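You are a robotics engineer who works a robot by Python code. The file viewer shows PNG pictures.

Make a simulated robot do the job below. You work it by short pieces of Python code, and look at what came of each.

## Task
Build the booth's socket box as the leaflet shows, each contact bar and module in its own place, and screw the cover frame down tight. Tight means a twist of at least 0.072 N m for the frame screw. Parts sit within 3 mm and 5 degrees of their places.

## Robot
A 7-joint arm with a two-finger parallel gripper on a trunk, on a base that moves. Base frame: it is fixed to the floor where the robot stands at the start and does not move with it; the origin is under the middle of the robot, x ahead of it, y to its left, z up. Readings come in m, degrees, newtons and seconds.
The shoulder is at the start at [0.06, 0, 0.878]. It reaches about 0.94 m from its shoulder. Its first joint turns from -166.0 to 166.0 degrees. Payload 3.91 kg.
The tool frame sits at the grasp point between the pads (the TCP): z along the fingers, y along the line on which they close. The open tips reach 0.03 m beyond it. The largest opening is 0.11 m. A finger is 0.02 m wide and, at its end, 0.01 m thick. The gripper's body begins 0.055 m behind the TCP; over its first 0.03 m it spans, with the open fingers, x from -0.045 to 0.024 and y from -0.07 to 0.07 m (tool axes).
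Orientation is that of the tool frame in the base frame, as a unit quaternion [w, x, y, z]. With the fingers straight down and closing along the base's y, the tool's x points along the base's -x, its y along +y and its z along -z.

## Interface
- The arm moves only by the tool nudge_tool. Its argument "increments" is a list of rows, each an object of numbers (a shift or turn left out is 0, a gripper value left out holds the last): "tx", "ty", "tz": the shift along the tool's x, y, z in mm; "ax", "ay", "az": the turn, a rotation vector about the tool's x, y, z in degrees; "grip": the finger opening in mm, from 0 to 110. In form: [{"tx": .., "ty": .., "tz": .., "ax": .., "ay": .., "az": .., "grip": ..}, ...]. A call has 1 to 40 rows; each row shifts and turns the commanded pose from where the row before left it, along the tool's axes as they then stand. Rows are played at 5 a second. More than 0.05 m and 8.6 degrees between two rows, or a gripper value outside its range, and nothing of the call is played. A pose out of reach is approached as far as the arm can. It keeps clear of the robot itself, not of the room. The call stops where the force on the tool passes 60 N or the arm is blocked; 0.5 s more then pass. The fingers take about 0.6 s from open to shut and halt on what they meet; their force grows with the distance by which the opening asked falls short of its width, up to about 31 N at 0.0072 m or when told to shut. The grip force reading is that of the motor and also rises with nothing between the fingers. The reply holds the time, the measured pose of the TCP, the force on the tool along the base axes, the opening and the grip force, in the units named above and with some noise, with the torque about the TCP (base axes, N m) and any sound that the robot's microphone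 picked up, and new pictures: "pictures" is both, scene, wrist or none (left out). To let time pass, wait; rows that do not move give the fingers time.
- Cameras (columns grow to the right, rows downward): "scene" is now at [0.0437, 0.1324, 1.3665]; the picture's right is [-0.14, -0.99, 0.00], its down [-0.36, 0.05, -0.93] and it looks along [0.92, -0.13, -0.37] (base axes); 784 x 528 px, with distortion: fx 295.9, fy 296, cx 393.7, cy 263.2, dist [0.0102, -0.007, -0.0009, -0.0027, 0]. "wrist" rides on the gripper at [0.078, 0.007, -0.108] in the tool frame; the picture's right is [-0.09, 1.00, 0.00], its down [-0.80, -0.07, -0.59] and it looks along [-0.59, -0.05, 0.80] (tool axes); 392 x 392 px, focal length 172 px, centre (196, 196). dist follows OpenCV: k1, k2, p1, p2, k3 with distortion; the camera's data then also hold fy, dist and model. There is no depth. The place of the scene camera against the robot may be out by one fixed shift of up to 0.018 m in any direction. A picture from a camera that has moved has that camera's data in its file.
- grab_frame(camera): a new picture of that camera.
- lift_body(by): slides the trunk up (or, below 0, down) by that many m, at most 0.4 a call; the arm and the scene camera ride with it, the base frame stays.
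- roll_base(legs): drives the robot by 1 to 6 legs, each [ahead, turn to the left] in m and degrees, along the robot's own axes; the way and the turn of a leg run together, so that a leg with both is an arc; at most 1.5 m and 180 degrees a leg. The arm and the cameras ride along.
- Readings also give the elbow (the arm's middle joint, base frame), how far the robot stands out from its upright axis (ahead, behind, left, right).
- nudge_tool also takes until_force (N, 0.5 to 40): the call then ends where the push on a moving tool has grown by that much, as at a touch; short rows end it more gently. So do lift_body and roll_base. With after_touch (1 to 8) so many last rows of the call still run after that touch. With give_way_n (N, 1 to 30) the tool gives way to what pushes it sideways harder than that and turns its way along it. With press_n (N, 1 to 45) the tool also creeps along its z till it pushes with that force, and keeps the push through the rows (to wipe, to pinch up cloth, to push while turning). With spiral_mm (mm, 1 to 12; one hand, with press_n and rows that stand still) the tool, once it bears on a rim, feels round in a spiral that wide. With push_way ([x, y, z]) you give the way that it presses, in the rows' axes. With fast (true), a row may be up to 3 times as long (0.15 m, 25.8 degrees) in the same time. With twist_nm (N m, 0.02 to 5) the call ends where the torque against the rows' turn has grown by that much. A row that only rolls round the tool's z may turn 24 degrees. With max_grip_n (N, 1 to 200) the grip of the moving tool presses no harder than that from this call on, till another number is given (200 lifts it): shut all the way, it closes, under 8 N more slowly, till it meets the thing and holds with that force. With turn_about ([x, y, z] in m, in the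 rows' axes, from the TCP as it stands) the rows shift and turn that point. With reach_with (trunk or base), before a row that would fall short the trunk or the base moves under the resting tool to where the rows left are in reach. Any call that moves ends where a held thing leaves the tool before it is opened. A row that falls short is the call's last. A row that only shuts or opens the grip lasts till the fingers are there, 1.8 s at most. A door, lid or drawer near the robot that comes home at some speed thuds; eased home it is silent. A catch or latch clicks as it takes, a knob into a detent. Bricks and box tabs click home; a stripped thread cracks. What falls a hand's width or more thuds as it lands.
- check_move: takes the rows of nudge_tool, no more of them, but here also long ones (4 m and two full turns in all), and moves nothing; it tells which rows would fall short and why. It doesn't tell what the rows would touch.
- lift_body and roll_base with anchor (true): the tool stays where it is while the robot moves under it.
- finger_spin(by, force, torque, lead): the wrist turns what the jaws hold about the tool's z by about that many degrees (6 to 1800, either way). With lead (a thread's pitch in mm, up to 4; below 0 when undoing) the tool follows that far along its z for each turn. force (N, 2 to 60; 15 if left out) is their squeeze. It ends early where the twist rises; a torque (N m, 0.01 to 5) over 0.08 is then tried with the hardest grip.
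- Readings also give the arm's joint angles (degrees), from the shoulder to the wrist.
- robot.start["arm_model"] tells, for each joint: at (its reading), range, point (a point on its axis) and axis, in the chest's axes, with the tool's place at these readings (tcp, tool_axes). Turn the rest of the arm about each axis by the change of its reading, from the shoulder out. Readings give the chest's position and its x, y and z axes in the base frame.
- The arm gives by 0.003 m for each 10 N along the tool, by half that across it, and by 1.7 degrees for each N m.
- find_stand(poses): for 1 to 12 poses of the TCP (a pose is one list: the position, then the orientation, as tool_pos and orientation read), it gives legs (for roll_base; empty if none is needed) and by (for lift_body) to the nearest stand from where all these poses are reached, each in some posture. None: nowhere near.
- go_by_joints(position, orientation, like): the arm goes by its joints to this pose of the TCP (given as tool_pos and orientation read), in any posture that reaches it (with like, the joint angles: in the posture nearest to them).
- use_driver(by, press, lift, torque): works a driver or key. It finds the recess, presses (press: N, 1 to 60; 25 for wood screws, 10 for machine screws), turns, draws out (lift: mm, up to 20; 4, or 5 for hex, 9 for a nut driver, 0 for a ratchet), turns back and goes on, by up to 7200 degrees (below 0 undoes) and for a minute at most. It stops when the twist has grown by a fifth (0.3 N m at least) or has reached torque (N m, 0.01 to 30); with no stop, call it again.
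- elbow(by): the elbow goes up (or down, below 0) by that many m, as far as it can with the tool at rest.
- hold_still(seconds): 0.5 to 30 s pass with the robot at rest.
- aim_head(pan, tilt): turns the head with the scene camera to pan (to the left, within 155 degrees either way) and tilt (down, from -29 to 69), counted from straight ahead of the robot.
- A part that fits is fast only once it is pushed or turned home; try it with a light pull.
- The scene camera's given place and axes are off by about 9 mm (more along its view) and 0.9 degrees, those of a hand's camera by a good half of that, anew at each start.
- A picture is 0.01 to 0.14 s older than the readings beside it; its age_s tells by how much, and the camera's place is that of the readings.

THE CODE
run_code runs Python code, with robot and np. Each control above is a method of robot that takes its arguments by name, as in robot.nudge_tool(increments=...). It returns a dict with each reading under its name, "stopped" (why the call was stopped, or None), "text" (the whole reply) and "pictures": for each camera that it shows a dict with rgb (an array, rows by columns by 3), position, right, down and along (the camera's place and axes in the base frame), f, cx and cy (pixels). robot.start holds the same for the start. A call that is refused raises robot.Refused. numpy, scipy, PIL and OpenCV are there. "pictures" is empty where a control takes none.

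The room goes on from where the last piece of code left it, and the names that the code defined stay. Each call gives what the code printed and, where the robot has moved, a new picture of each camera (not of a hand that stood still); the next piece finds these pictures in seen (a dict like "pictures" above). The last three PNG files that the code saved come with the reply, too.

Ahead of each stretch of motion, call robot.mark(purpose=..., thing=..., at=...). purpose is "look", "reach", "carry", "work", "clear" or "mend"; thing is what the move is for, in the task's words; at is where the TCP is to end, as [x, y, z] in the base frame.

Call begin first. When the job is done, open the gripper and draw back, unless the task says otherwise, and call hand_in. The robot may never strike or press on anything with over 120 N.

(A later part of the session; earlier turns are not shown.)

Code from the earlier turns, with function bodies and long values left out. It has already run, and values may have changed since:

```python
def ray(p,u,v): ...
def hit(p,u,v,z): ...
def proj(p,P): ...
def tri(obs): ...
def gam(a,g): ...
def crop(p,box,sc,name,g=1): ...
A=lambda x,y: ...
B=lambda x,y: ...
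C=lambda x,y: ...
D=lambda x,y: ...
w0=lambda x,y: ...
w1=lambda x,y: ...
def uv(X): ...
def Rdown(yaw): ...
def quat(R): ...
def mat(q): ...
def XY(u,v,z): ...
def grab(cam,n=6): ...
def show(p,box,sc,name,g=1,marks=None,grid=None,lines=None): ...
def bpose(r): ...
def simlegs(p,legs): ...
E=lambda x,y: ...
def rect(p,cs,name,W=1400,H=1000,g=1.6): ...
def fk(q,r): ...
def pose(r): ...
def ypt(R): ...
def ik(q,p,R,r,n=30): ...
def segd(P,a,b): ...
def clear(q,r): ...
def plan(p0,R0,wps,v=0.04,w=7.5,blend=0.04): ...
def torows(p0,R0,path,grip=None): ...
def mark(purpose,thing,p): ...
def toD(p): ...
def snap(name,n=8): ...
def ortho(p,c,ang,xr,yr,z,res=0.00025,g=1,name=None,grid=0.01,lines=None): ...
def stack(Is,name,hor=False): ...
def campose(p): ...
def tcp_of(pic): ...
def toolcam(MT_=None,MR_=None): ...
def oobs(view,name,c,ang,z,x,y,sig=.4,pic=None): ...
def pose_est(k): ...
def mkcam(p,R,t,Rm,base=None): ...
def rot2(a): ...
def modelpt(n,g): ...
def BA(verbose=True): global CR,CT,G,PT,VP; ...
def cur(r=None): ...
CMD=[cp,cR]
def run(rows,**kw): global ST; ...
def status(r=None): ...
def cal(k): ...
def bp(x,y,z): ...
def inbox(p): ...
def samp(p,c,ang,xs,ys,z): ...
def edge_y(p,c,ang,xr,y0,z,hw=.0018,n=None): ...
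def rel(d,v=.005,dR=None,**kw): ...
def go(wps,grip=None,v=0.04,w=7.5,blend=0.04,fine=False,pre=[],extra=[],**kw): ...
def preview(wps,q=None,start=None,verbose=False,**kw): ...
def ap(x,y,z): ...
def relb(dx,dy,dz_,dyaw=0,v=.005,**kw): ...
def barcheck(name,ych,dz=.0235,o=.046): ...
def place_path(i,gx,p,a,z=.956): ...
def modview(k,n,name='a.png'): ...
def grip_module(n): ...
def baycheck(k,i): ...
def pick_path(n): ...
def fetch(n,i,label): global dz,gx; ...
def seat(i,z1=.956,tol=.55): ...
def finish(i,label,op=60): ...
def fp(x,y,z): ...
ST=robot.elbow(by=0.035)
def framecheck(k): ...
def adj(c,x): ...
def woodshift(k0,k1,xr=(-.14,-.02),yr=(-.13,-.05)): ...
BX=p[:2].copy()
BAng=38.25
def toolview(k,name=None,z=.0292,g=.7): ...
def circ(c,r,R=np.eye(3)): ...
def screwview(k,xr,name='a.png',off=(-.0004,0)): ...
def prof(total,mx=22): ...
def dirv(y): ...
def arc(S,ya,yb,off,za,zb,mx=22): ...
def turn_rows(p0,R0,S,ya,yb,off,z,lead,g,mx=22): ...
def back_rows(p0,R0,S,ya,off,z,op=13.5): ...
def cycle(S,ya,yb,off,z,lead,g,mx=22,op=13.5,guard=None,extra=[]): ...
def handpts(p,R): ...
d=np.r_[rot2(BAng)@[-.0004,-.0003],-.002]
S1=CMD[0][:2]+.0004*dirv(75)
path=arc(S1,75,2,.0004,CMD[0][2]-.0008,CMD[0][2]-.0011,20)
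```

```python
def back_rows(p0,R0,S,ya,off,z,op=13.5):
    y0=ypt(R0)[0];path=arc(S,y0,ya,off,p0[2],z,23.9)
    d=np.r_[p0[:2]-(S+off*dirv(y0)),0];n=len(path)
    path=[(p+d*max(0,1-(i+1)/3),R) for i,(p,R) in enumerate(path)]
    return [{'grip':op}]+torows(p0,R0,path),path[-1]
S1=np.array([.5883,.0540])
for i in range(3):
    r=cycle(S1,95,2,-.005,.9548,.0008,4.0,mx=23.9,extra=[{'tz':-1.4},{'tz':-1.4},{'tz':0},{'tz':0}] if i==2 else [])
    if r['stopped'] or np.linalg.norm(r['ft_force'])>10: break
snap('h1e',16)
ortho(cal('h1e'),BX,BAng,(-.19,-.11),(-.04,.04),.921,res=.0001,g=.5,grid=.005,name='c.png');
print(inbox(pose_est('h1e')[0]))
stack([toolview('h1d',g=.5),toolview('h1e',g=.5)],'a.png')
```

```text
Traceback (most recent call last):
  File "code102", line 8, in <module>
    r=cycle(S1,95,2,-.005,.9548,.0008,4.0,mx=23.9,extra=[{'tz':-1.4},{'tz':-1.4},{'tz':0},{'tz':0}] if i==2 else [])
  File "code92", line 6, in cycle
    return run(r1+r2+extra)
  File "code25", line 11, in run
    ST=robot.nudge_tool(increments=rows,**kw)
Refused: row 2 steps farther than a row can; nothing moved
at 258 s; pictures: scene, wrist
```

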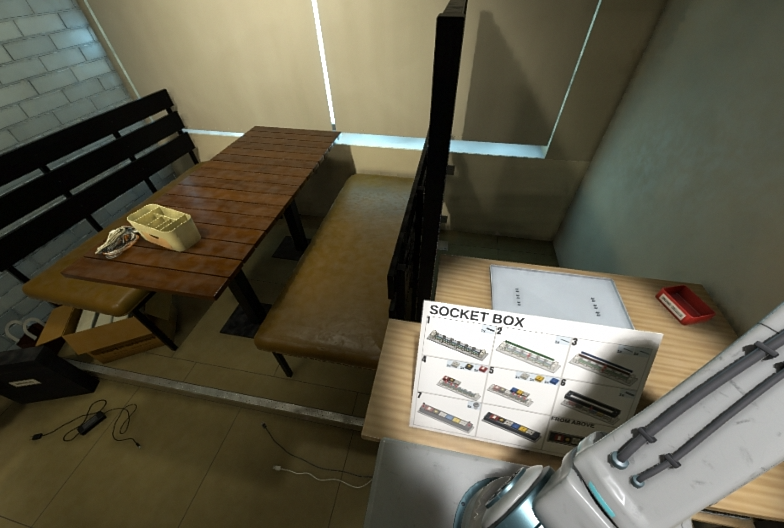

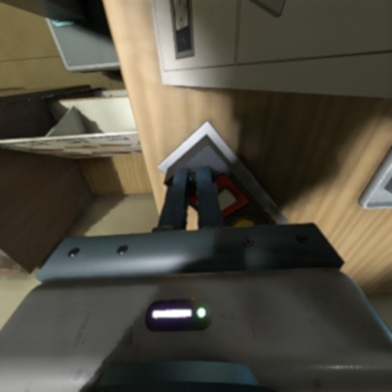

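```python
def back_rows(p0,R0,S,ya,off,z,op=13.5):
    y0=ypt(R0)[0];path=[];z0=p0[2]
    if np.linalg.norm(np.r_[p0[:2]-(S+off*dirv(y0)),0])>2e-4 or abs(z-z0)>.001:
        y0+=8;z0=z;path=[(np.r_[S+off*dirv(y0),z],Rdown(y0))]
    path+=arc(S,y0,ya,off,z0,z,23.9)
    return [{'grip':op}]+torows(p0,R0,path),path[-1]
for i in range(3):
    r=cycle(S1,95,2,-.0047,.9548,.0008,4.0,mx=23.9,extra=[{'tz':-1.4},{'tz':-1.4},{'tz':0},{'tz':0}] if i==2 else [])
    if r['stopped'] or np.linalg.norm(r['ft_force'])>10: break
snap('h1e',16)
ortho(cal('h1e'),BX,BAng,(-.19,-.11),(-.04,.04),.921,res=.0001,g=.5,grid=.005,name='c.png');
print(inbox(pose_est('h1e')[0]))
stack([toolview('h1d',g=.5),toolview('h1e',g=.5)],'a.png')
```

```text
t 261.8 p [0.5829 0.0536 0.9555] ypt [ 1.34 -0.06 -0.04] F [ 3.3 -0.1  0.2] T [ 0.03 -0.13 -0.03] w 0.0081 23.3 stop None
   q [44.0, 28.1, -17.8, 132.6, 22.6, 22.0, 8.3] chest 1.1535 clear [0.283 0.14  0.07  0.069] cmd err [-0.7 -0.2  0.9] [-0.66 -0.06 -0.04]
t 265.5 p [0.5832 0.0539 0.955 ] ypt [ 1.34  0.3  -0.1 ] F [1.9 0.2 0.3] T [-0.01 -0.1   0.04] w 0.0082 18.3 stop None
   q [43.7, 28.2, -17.9, 132.8, 22.8, 21.5, 8.3] chest 1.1535 clear [0.283 0.138 0.069 0.068] cmd err [-0.4  0.1  0.4] [-0.66  0.3  -0.1 ]
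t 269.6 p [0.5835 0.0538 0.9551] ypt [ 1.65 -0.17  0.14] F [-0.  -0.9 -9. ] T [-0.04  0.06 -0.01] w 0.0082 18.2 stop None
   q [44.2, 28.1, -17.7, 132.7, 23.1, 22.0, 7.5] chest 1.1534 clear [0.282 0.14  0.069 0.069] cmd err [-0.1 -0.  -2.3] [-0.35 -0.17  0.14]
    {'mean force': [0.44, -0.93, -8.42]}
[-0.1594  0.0034  0.9551]
at 270 s; pictures: scene, wrist, c.png, a.png
```

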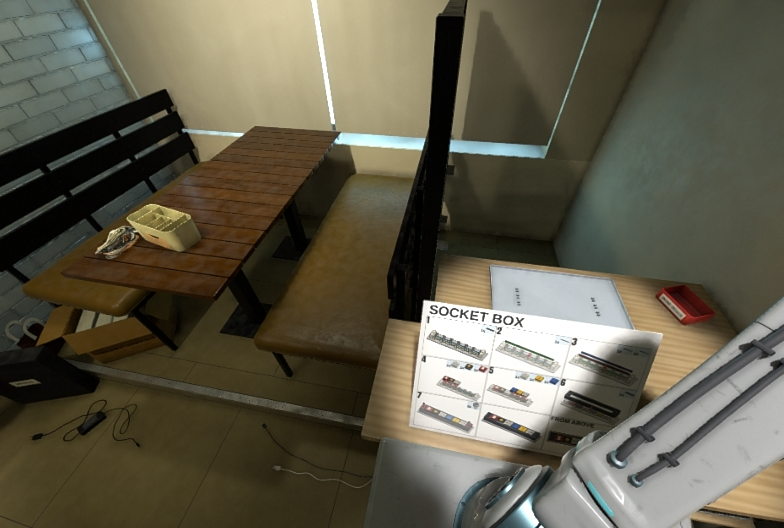

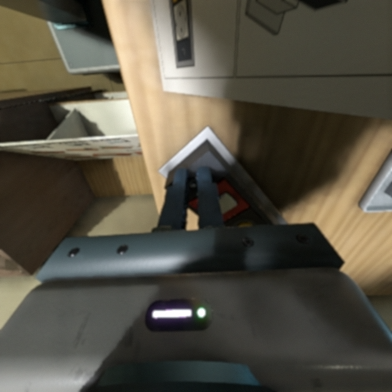

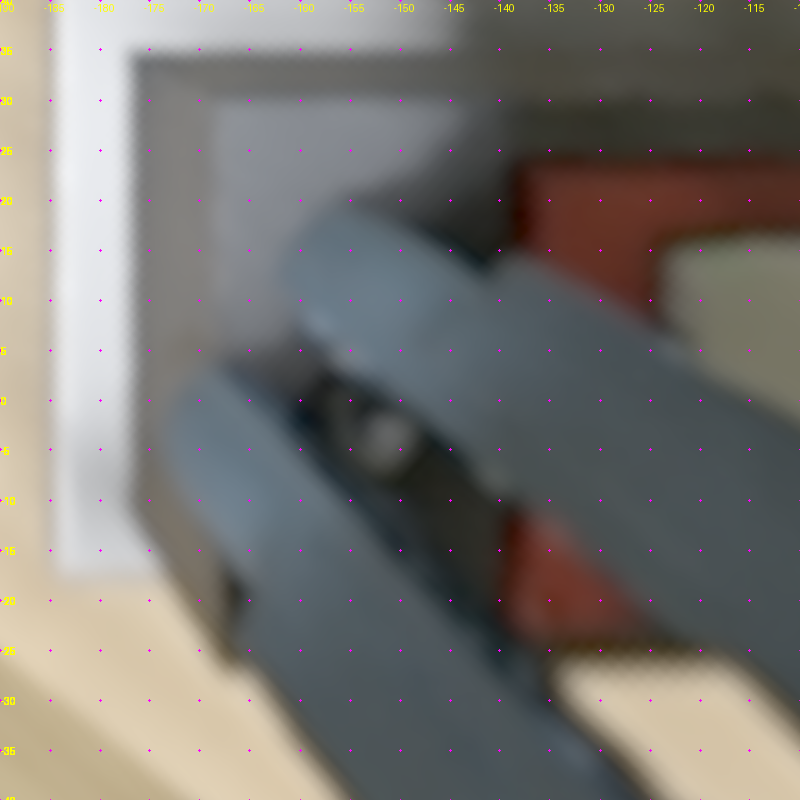

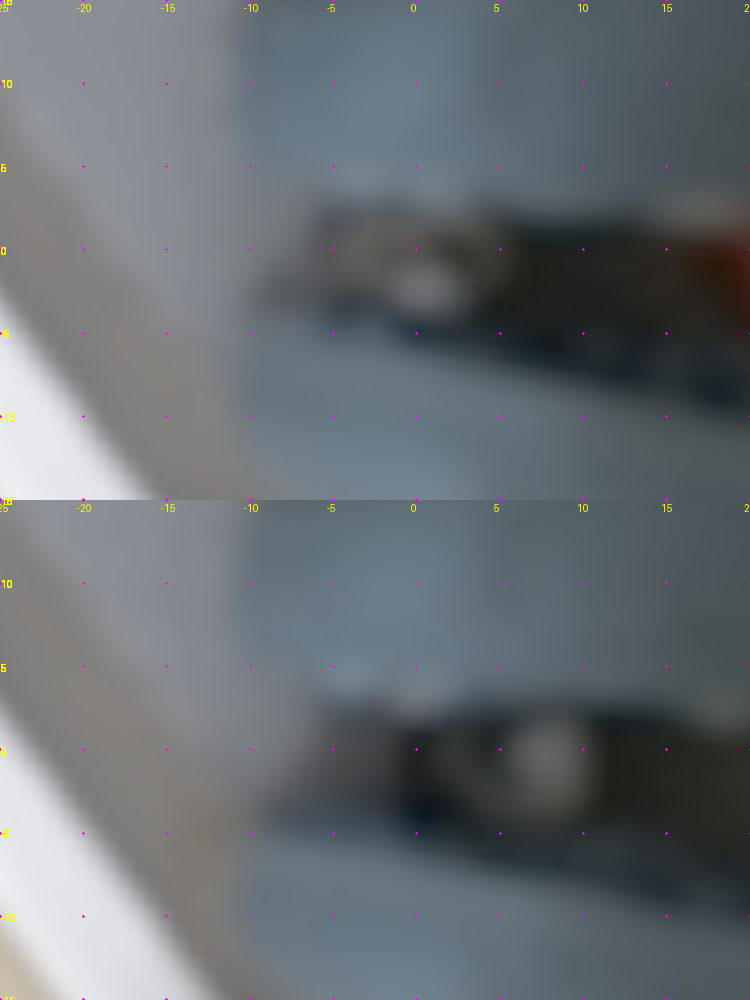

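```python
def cycles(S,ya,yb,off,zs,lead,g):
    rows=[];p,R=CMD
    for z in zs:
        r1,(p,R)=back_rows(p,R,S,ya,off,z)
        r2,(p,R)=turn_rows(p,R,S,ya,yb,off,z,lead,g,23.9);rows+=r1+r2
    return run(rows)
S1=np.array([.5885,.0539]);N1=352
for k in range(3):
    r=cycles(S1,95,2,-.0047,[.9544-.00017*(3*k+i) for i in range(3)],.0008,5.0);N1+=279
    if r['stopped'] or np.linalg.norm(r['ft_force'])>10 or abs(r['wrist_torque'][2])>.08: break
snap('h1f',16)
ortho(cal('h1f'),BX,BAng,(-.19,-.11),(-.04,.04),.921,res=.0001,g=.5,grid=.005,name='c.png');
print(N1,inbox(pose_est('h1f')[0]))
stack([toolview('h1e',g=.5),toolview('h1f',g=.5)],'a.png')
```

```text
t 280.5 p [0.5825 0.0539 0.9536] ypt [ 1.55  0.26 -0.1 ] F [-0.5  0.2  0.1] T [ 0.03 -0.02 -0.03] w 0.0085 13.0 stop None
   q [43.4, 28.4, -18.3, 132.8, 23.4, 21.5, 7.6] chest 1.1536 clear [0.283 0.138 0.069 0.068] cmd err [-1.3  0.1 -0.2] [-0.45  0.26 -0.1 ]
t 289.7 p [0.5832 0.0547 0.9532] ypt [ 1.54  0.23 -0.14] F [-0.2 -0.6  0.8] T [-0.02  0.04 -0.01] w 0.008 12.7 stop None
   q [43.4, 28.5, -18.3, 132.7, 23.5, 21.5, 7.4] chest 1.1535 clear [0.283 0.137 0.069 0.067] cmd err [-0.6  0.9 -0.2] [-0.46  0.22 -0.14]
t 299.4 p [0.5824 0.0544 0.9533] ypt [ 1.88 -0.15 -0.16] F [-2.  -1.8  5.2] T [0.01 0.02 0.01] w 0.0079 22.6 stop None
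   q [43.5, 28.6, -18.2, 132.5, 23.5, 22.0, 7.1] chest 1.1536 clear [0.283 0.138 0.068 0.068] cmd err [-1.4  0.7  0.5] [-0.12 -0.15 -0.16]
1189 [-0.1599  0.0045  0.9533]
at 299 s; pictures: scene, wrist, c.png, a.png
```

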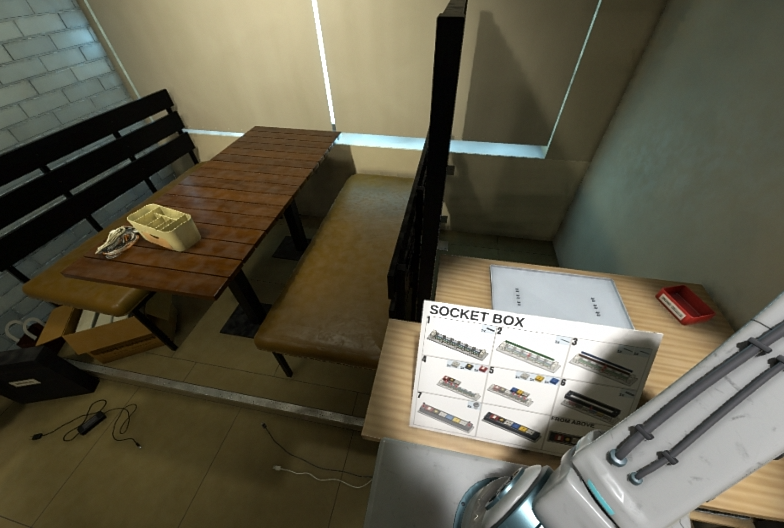

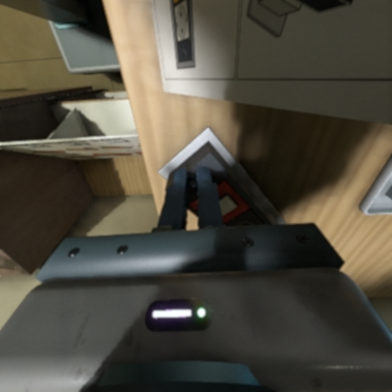

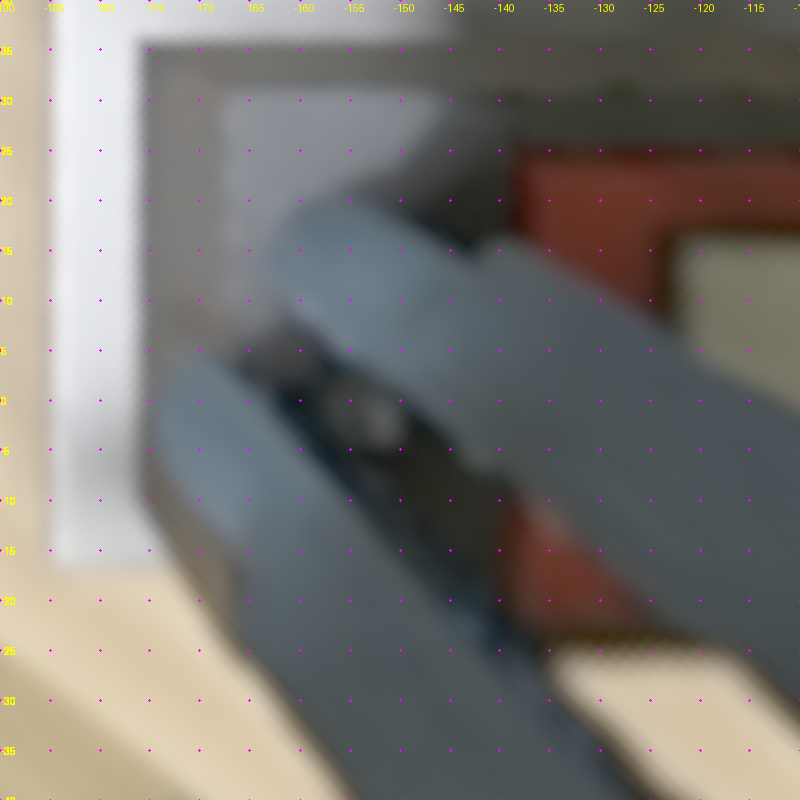

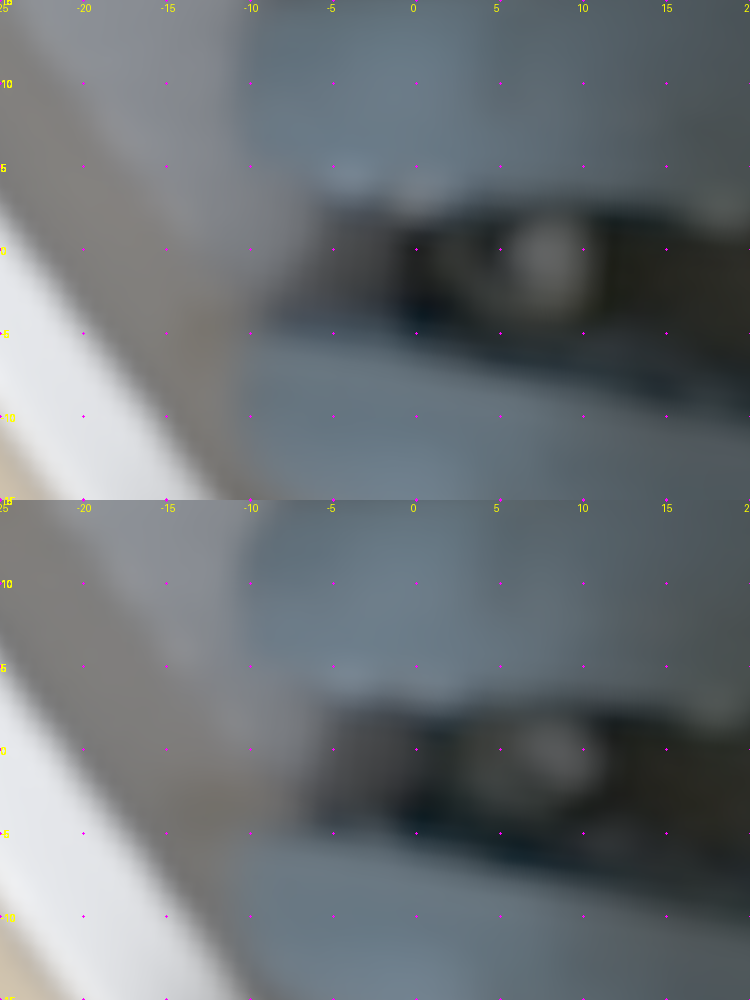

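```python
S1=np.array([.5882,.0539])
for i in range(6):
    r=cycle(S1,95,2,-.0047,.9535,.0008,5.0,mx=23.9,guard=.08);N1+=93
    if r['stopped'] or np.linalg.norm(r['ft_force'])>10 or r['wrist_torque'][2]>.07: break
snap('h1g',16)
ortho(cal('h1g'),BX,BAng,(-.19,-.11),(-.04,.04),.921,res=.0001,g=.5,grid=.005,name='c.png');
print(N1,inbox(pose_est('h1g')[0]))
stack([toolview('h1f',g=.5),toolview('h1g',g=.5)],'a.png')
```

```text
t 301.8 p [0.588  0.0501 0.953 ] ypt [94.89  0.02  0.06] F [ 1.  -0.2  2.6] T [ 0.01 -0.02 -0.02] w 0.014 0.1 stop None
   q [64.9, 27.6, 4.8, 132.3, -6.4, 20.3, -58.9] chest 1.1535 clear [0.283 0.144 0.075 0.16 ] cmd err [-0.6  0.9 -0.5] [-0.11  0.02  0.06]
t 304.2 p [0.5836 0.0526 0.9536] ypt [28.69  0.26 -0.1 ] F [ 0.6 -0.3  0.7] T [ 0.01 -0.03 -0.02] w 0.0087 13.5 stop stopped in row 5: the torque grew by the amount asked; the commanded pose is now the measured one
   q [49.4, 27.7, -11.8, 132.9, 15.2, 20.4, -12.2] chest 1.1535 clear [0.283 0.139 0.07  0.1  ] cmd err [ 0.1 -1.2  0.3] [26.69  0.26 -0.1 ]
    {'stopped in row 5': 'the torque grew by the amount asked; the commanded pose is now the measured one'}
1282 [-0.1601  0.0024  0.9536]
at 304 s; pictures: scene, wrist, c.png, a.png
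```

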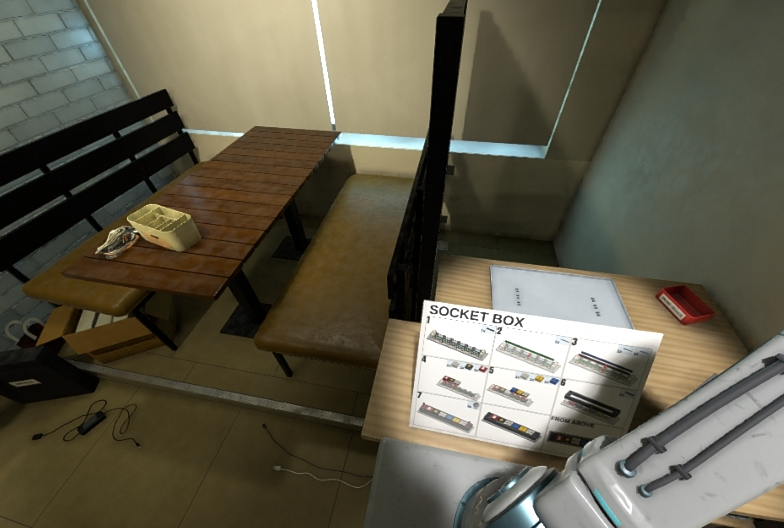

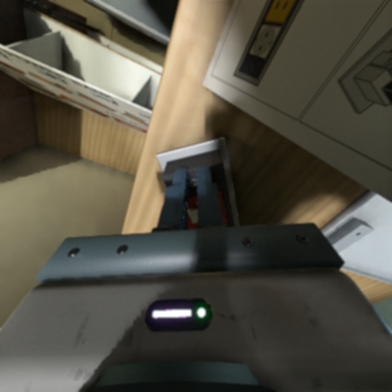

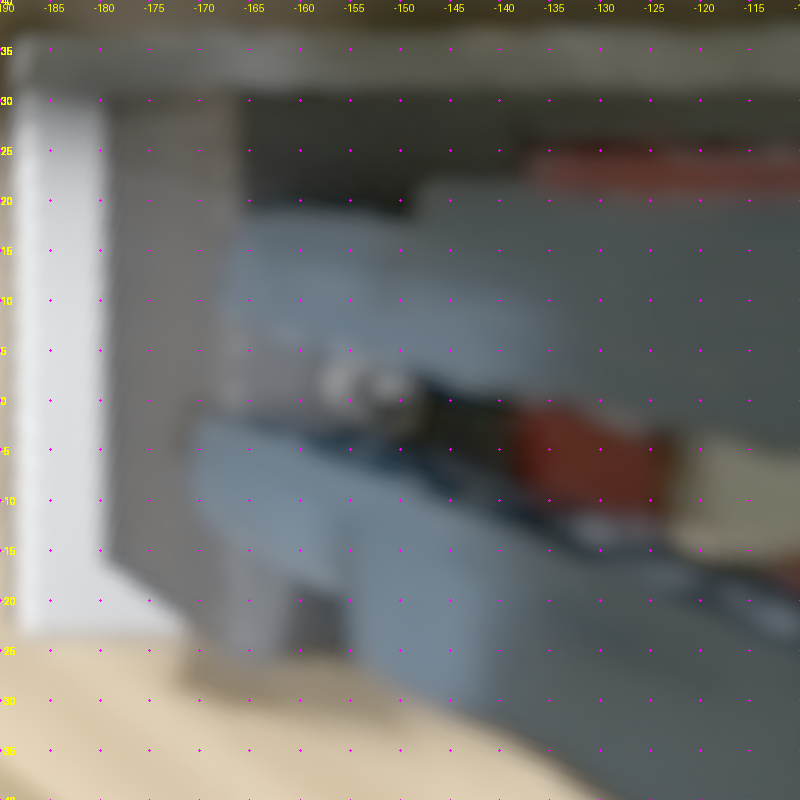

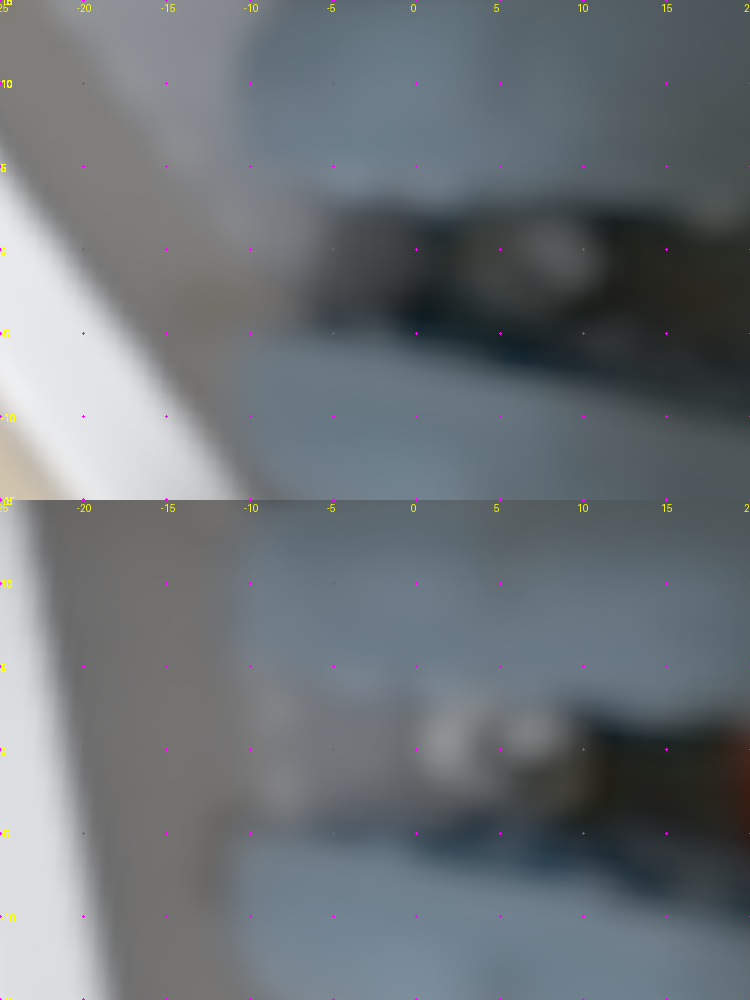

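```python
def resync():
    p,R=cur();CMD[0]=p.copy();CMD[1]=R.copy()
resync();y=ypt(CMD[1])[0];N1-=27
off_now=CMD[0][:2]-S1;print(rot2(-y)@off_now)
Sx=CMD[0][:2]+.0047*dirv(y)
path=arc(Sx,y,2,-.0047,CMD[0][2],CMD[0][2],7)
run(torows(CMD[0],CMD[1],path)+[{'tz':0},{'tz':0}])
snap('h1h',16);stack([toolview('h1g',g=.5),toolview('h1h',g=.5)],'a.png')
```

```text
[-0.0047  0.0011]
t 305.6 p [0.5836 0.0536 0.9531] ypt [ 1.73 -0.1   0.19] F [-0.   0.5 -0.1] T [0.04 0.   0.  ] w 0.0087 13.6 stop None
   q [44.1, 28.5, -17.9, 132.7, 24.1, 21.7, 6.4] chest 1.1535 clear [0.283 0.139 0.069 0.068] cmd err [ 0.6 -1.1 -0.5] [-0.27 -0.1   0.19]
    {'mean force': [0.01, -0.07, 0.22]}
at 306 s; pictures: scene, wrist, a.png
```

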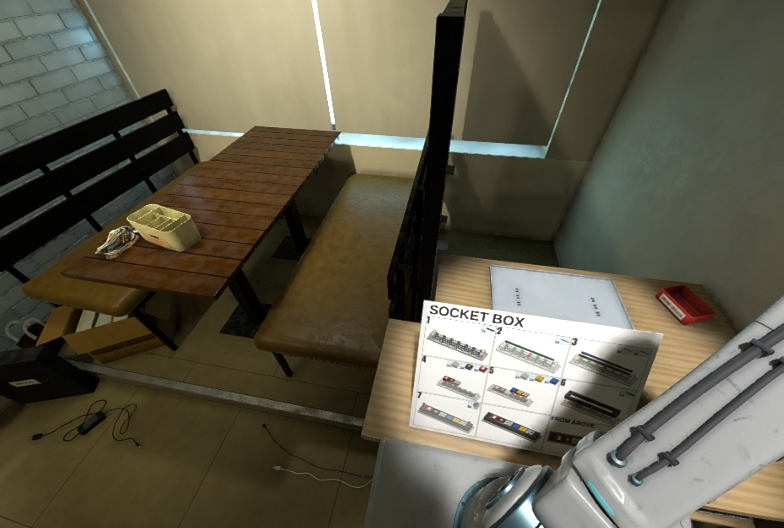

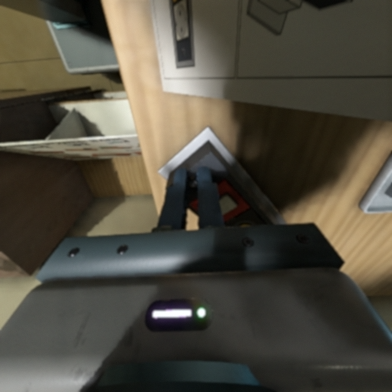

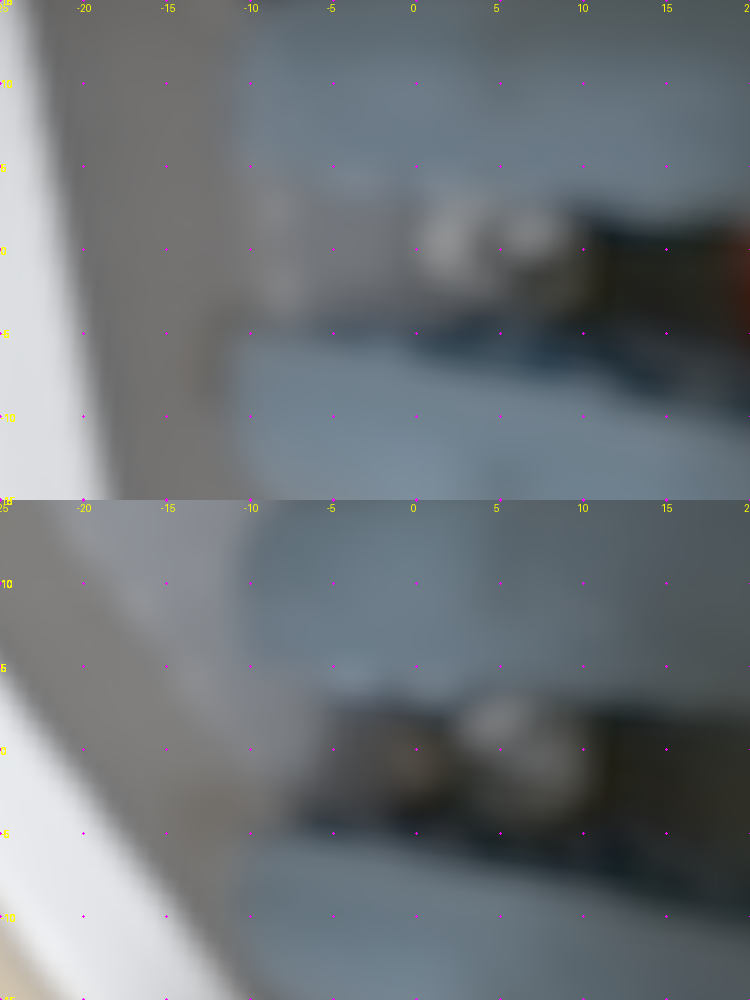

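```python
N1+=27
for i in range(6):
    r=cycle(S1,95,2,-.0047,.9543,.0008,5.0,mx=23.9,guard=.08);N1+=95-ypt(cur()[1])[0]
    if r['stopped'] or np.linalg.norm(r['ft_force'])>10 or r['wrist_torque'][2]>.07: break
snap('h1i',16)
ortho(cal('h1i'),BX,BAng,(-.19,-.11),(-.04,.04),.921,res=.0001,g=.5,grid=.005,name='c.png');
print(N1,inbox(pose_est('h1i')[0]))
stack([toolview('h1h',g=.5),toolview('h1i',g=.5)],'a.png')
```

```text
t 307.8 p [0.5877 0.048  0.9534] ypt [95.1   0.12  0.1 ] F [ 0.5 -0.5  1.2] T [-0.    0.02  0.01] w 0.0134 0.3 stop None
   q [65.0, 27.4, 4.7, 132.5, -6.2, 20.2, -59.5] chest 1.1535 clear [0.283 0.145 0.075 0.162] cmd err [-0.9 -1.2 -0.9] [0.1  0.12 0.1 ]
t 309.6 p [0.5819 0.0538 0.9536] ypt [ 1.73 -0.04  0.08] F [-2.9  1.3  0.7] T [0.05 0.11 0.  ] w 0.0084 15.6 stop None
   q [43.8, 28.4, -18.1, 132.9, 24.1, 21.6, 6.5] chest 1.1535 clear [0.283 0.138 0.068 0.069] cmd err [-1.6  0.1 -0.5] [-0.27 -0.04  0.08]
t 311.6 p [0.5892 0.0491 0.9539] ypt [95.01 -0.14 -0.09] F [-0.1 -0.1  0.6] T [-0.01  0.   -0.01] w 0.0134 0.0 stop None
   q [64.8, 27.5, 4.7, 132.1, -6.1, 20.8, -59.4] chest 1.1535 clear [0.283 0.144 0.075 0.161] cmd err [ 0.6 -0.1 -0.4] [ 0.01 -0.14 -0.09]
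t 313.4 p [0.5826 0.0535 0.9533] ypt [ 1.79 -0.34  0.  ] F [-2.2  2.2  0.2] T [0.01 0.1  0.01] w 0.0082 14.8 stop None
   q [43.8, 28.5, -18.2, 132.6, 23.9, 22.2, 6.5] chest 1.1535 clear [0.282 0.139 0.068 0.069] cmd err [-0.9 -0.2 -0.8] [-0.21 -0.34  0.  ]
t 315.2 p [0.5885 0.0489 0.9537] ypt [95.14 -0.19  0.12] F [-0.4  0.1 -0.4] T [-0.01 -0.02  0.  ] w 0.0131 0.1 stop None
   q [65.2, 27.5, 5.0, 132.2, -6.0, 20.7, -59.7] chest 1.1535 clear [0.283 0.145 0.075 0.161] cmd err [-0.1 -0.3 -0.6] [ 0.14 -0.19  0.12]
t 317.1 p [0.5845 0.0506 0.9545] ypt [47.62 -0.16  0.08] F [ 0.8 -0.5 -0.9] T [-0.02  0.09 -0.01] w 0.0073 23.1 stop stopped in row 5: the torque grew by the amount asked; the commanded pose is now the measured one
   q [54.4, 27.3, -6.7, 132.8, 9.3, 20.4, -26.1] chest 1.1535 clear [0.283 0.142 0.071 0.122] cmd err [ 1.  -3.2  0.4] [45.62 -0.16  0.08]
    {'stopped in row 5': 'the torque grew by the amount asked; the commanded pose is now the measured one'}
1515.8620993249476 [-0.1606  0.0002  0.9545]
at 317 s; pictures: scene, wrist, c.png, a.png
```

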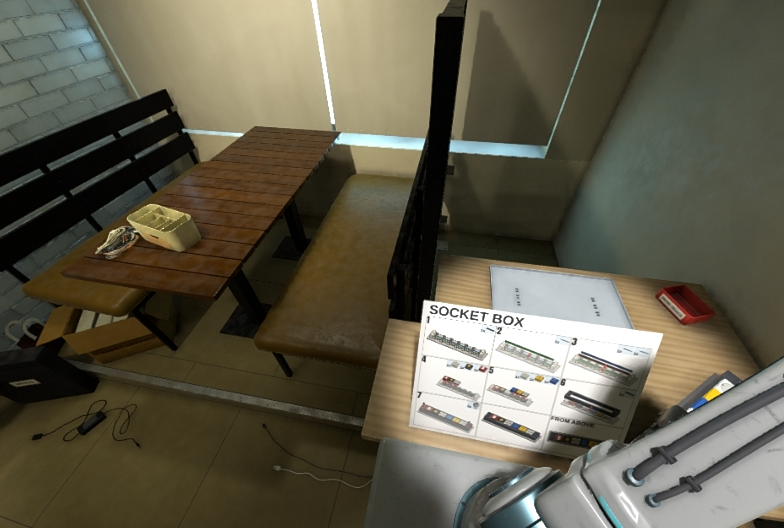

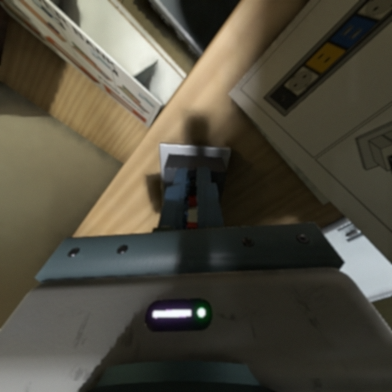

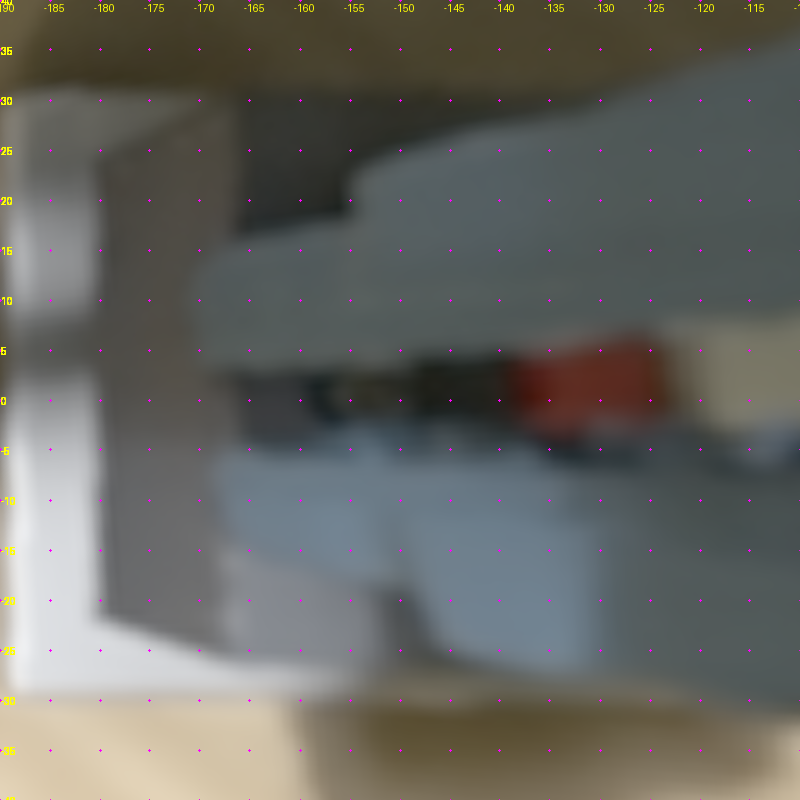

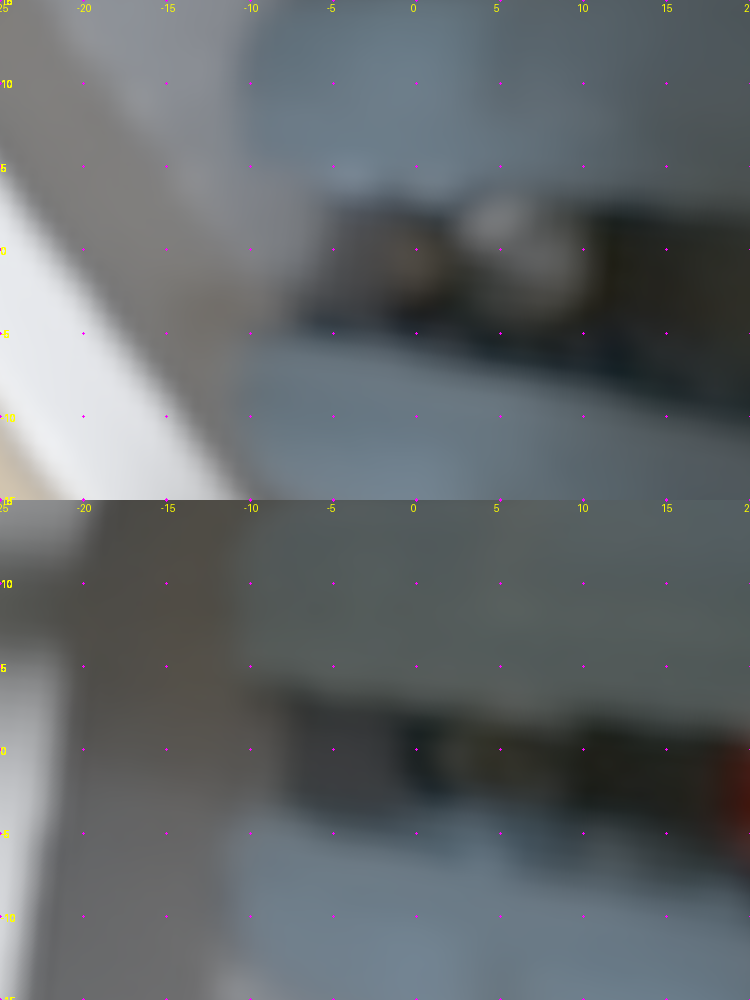

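```python
resync();y=ypt(CMD[1])[0]
Sx=CMD[0][:2]+.0047*dirv(y)
path=arc(Sx,y,3,-.0047,CMD[0][2],CMD[0][2]-.0003,3)
run(torows(CMD[0],CMD[1],path),twist_nm=.10)
print(ST['text'])
snap('h1j',16);stack([toolview('h1i',g=.5),toolview('h1j',g=.5)],'a.png')
```

```text
t 322.3 p [0.5825 0.0538 0.9542] ypt [ 3.27 -0.    0.24] F [-0.9  2.8  0.5] T [0.1  0.03 0.02] w 0.0073 23.1 stop None
   q [44.4, 28.2, -17.5, 132.9, 23.4, 21.5, 5.5] chest 1.1535 clear [0.282 0.139 0.069 0.071] cmd err [-0.5  0.   0. ] [ 0.27 -0.    0.24]
t: 322.3
tool_pos: [0.829, -0.3114, 0.9547]
orientation: [0.001, 0.296, 0.955, 0.002]
ft_force: [1.0, 2.8, 0.5]
wrist_torque: [0.1, -0.04, 0.02]
gripper_width: 0.0073
grip_force: 23.1
joint angles: [44.4, 28.2, -17.5, 132.9, 23.4, 21.5, 5.5]
elbow: [0.6769, -0.248, 1.4727]
joints allow a turn about the tool's z of: [210.0, -260.0]
trunk travel left (down, up): [-0.599, 0.011]
robot x, y, heading: [0.4322, -0.3164, 52.9]
stands out: [0.3, 0.256, 0.258, 0.363]
chest position: [0.4321, -0.318, 1.1535]
chest axes: [[0.6039, 0.7971, -0.0003], [-0.7971, 0.6039, -0.0001], [0.0002, 0.0003, 1.0]]
head pan, tilt: [10.1, 45.0]
at 322 s; pictures: scene, wrist, a.png
```

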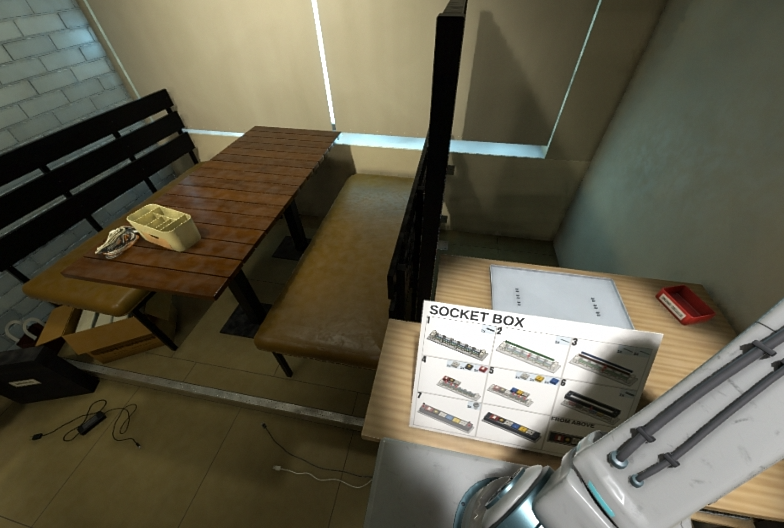

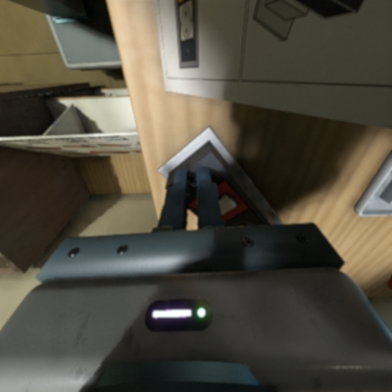

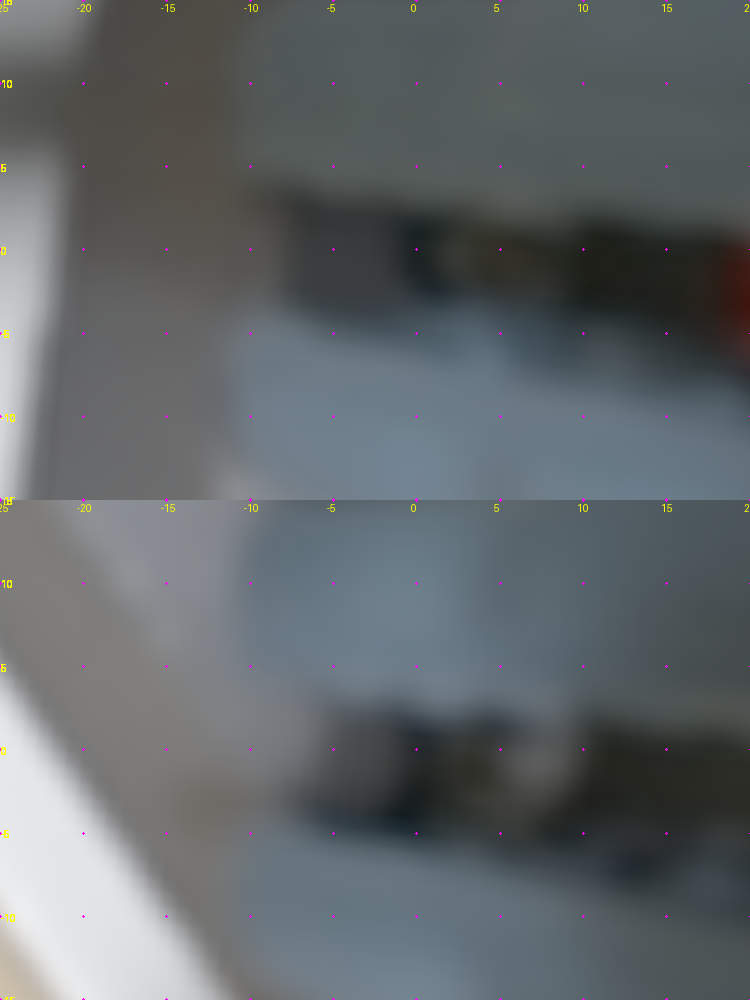

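```python
g=robot.grab_frame(camera='wrist');print([k for k in g],g['text'][:300])
r=robot.hold_still(seconds=0.5);print(r['text'])
snap('h1j',32)
Is=[]
for k in ['h1d','h1e','h1f','h1h','h1j']:
    I,im=ortho(cal(k),BX,BAng,(-.19,-.13),(-.012,.04),.921,res=.00015,g=.45,grid=.005);Is.append(I)
stack([Is[0],Is[1],Is[2]],'a.png',True);stack(Is[3:],'b.png',True)
```

```text
['stopped', 'text', 'taken', 'pictures'] taken
t: 322.8
tool_pos: [0.829, -0.3113, 0.9547]
orientation: [0.0, 0.298, 0.955, 0.002]
ft_force: [1.1, 3.1, -0.4]
mean force: [0.71, 3.28, 0.2]
wrist_torque: [0.06, -0.01, -0.02]
gripper_width: 0.0073
grip_force: 23.4
joint angles: [44.3, 28.2, -17.6, 132.9, 23.4, 21.6, 5.6]
elbow: [0.6769, -0.248, 1.4727]
trunk travel left (down, up): [-0.599, 0.011]
robot x, y, heading: [0.4322, -0.3164, 52.8]
stands out: [0.3, 0.256, 0.258, 0.363]
chest position: [0.4321, -0.318, 1.1535]
chest axes: [[0.6039, 0.797, -0.0003], [-0.797, 0.6039, -0.0001], [0.0001, 0.0003, 1.0]]
head pan, tilt: [10.1, 45.0]
at 323 s; pictures: scene, wrist, a.png, b.png
```

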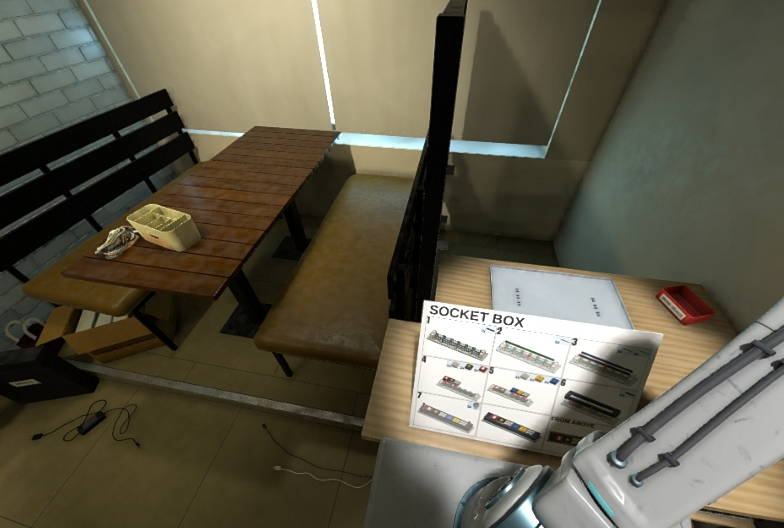

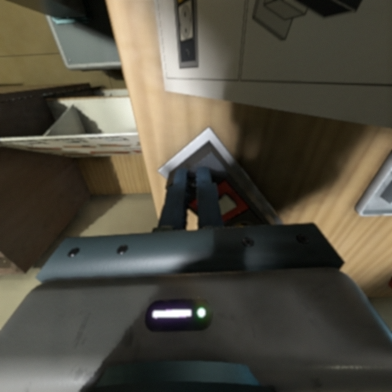

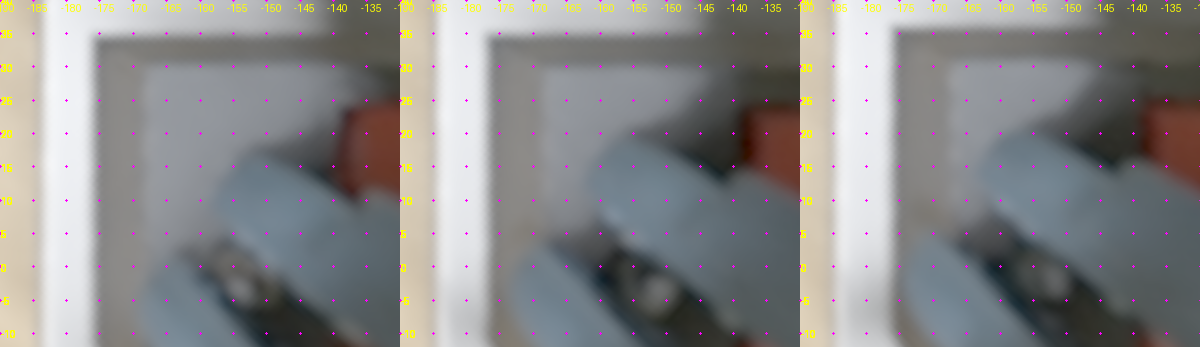

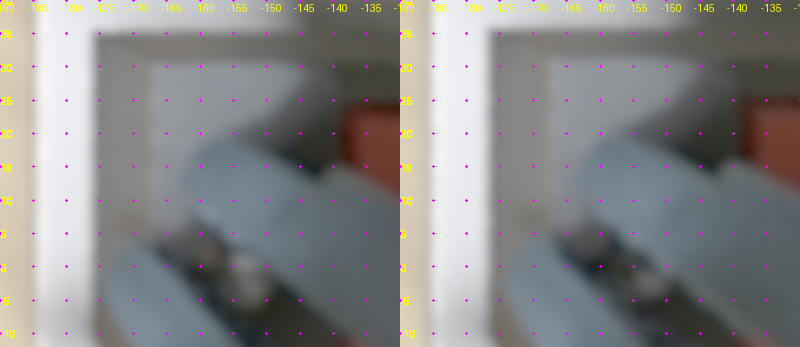

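```python
N1+=44
S1=np.array([.5882,.0542])
def at(S,y,off,z): return (np.r_[S+off*dirv(y),z],Rdown(y))
path=[at(S1,11,-.004,.9543),at(S1,26,-.0028,.9543),at(S1,44,-.0015,.9543),at(S1,58,-.001,.9543),at(S1,65,-.001,.9543)]
run([{'grip':13}]+torows(CMD[0],CMD[1],path))
go([(CMD[0]-[0,0,.0035],CMD[1])],v=.0006,until_force=2)
print(CMD[0])
snap('h1k',24);stack([toolview('h1k',g=.5),toolview('s1b',g=.5)],'a.png')
ortho(cal('h1k'),BX,BAng,(-.19,-.11),(-.04,.04),.921,res=.0001,g=.5,grid=.005,name='c.png');
```

```text
t 324.8 p [0.5886 0.0521 0.9543] ypt [65.25 -0.06 -0.03] F [-0.2  0.2 -0.3] T [0.01 0.02 0.  ] w 0.0126 0.0 stop None
   q [58.0, 27.5, -2.7, 131.9, 3.4, 20.7, -38.2] chest 1.1535 clear [0.283 0.143 0.075 0.137] cmd err [ 0.8 -1.2 -0. ] [ 0.25 -0.06 -0.03]
t 326.4 p [0.5882 0.0523 0.9535] ypt [65.1  -0.08 -0.09] F [0.2 0.4 0.7] T [ 0.01 -0.    0.  ] w 0.0125 0.1 stop stopped in row 5: the force on the tool changed by as much as was asked; the commanded pose now lies on the row's line, as far along as the tool got
   q [57.9, 27.7, -2.7, 131.9, 3.5, 20.6, -38.1] chest 1.1535 clear [0.283 0.142 0.074 0.136] cmd err [ 0.4 -1.   2.7] [ 0.1  -0.08 -0.09]
    {'stopped in row 5': "the force on the tool changed by as much as was asked; the commanded pose now lies on the row's line, as far along as the tool got"}
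[0.5878 0.0533 0.9532]
at 326 s; pictures: scene, wrist, a.png, c.png
```

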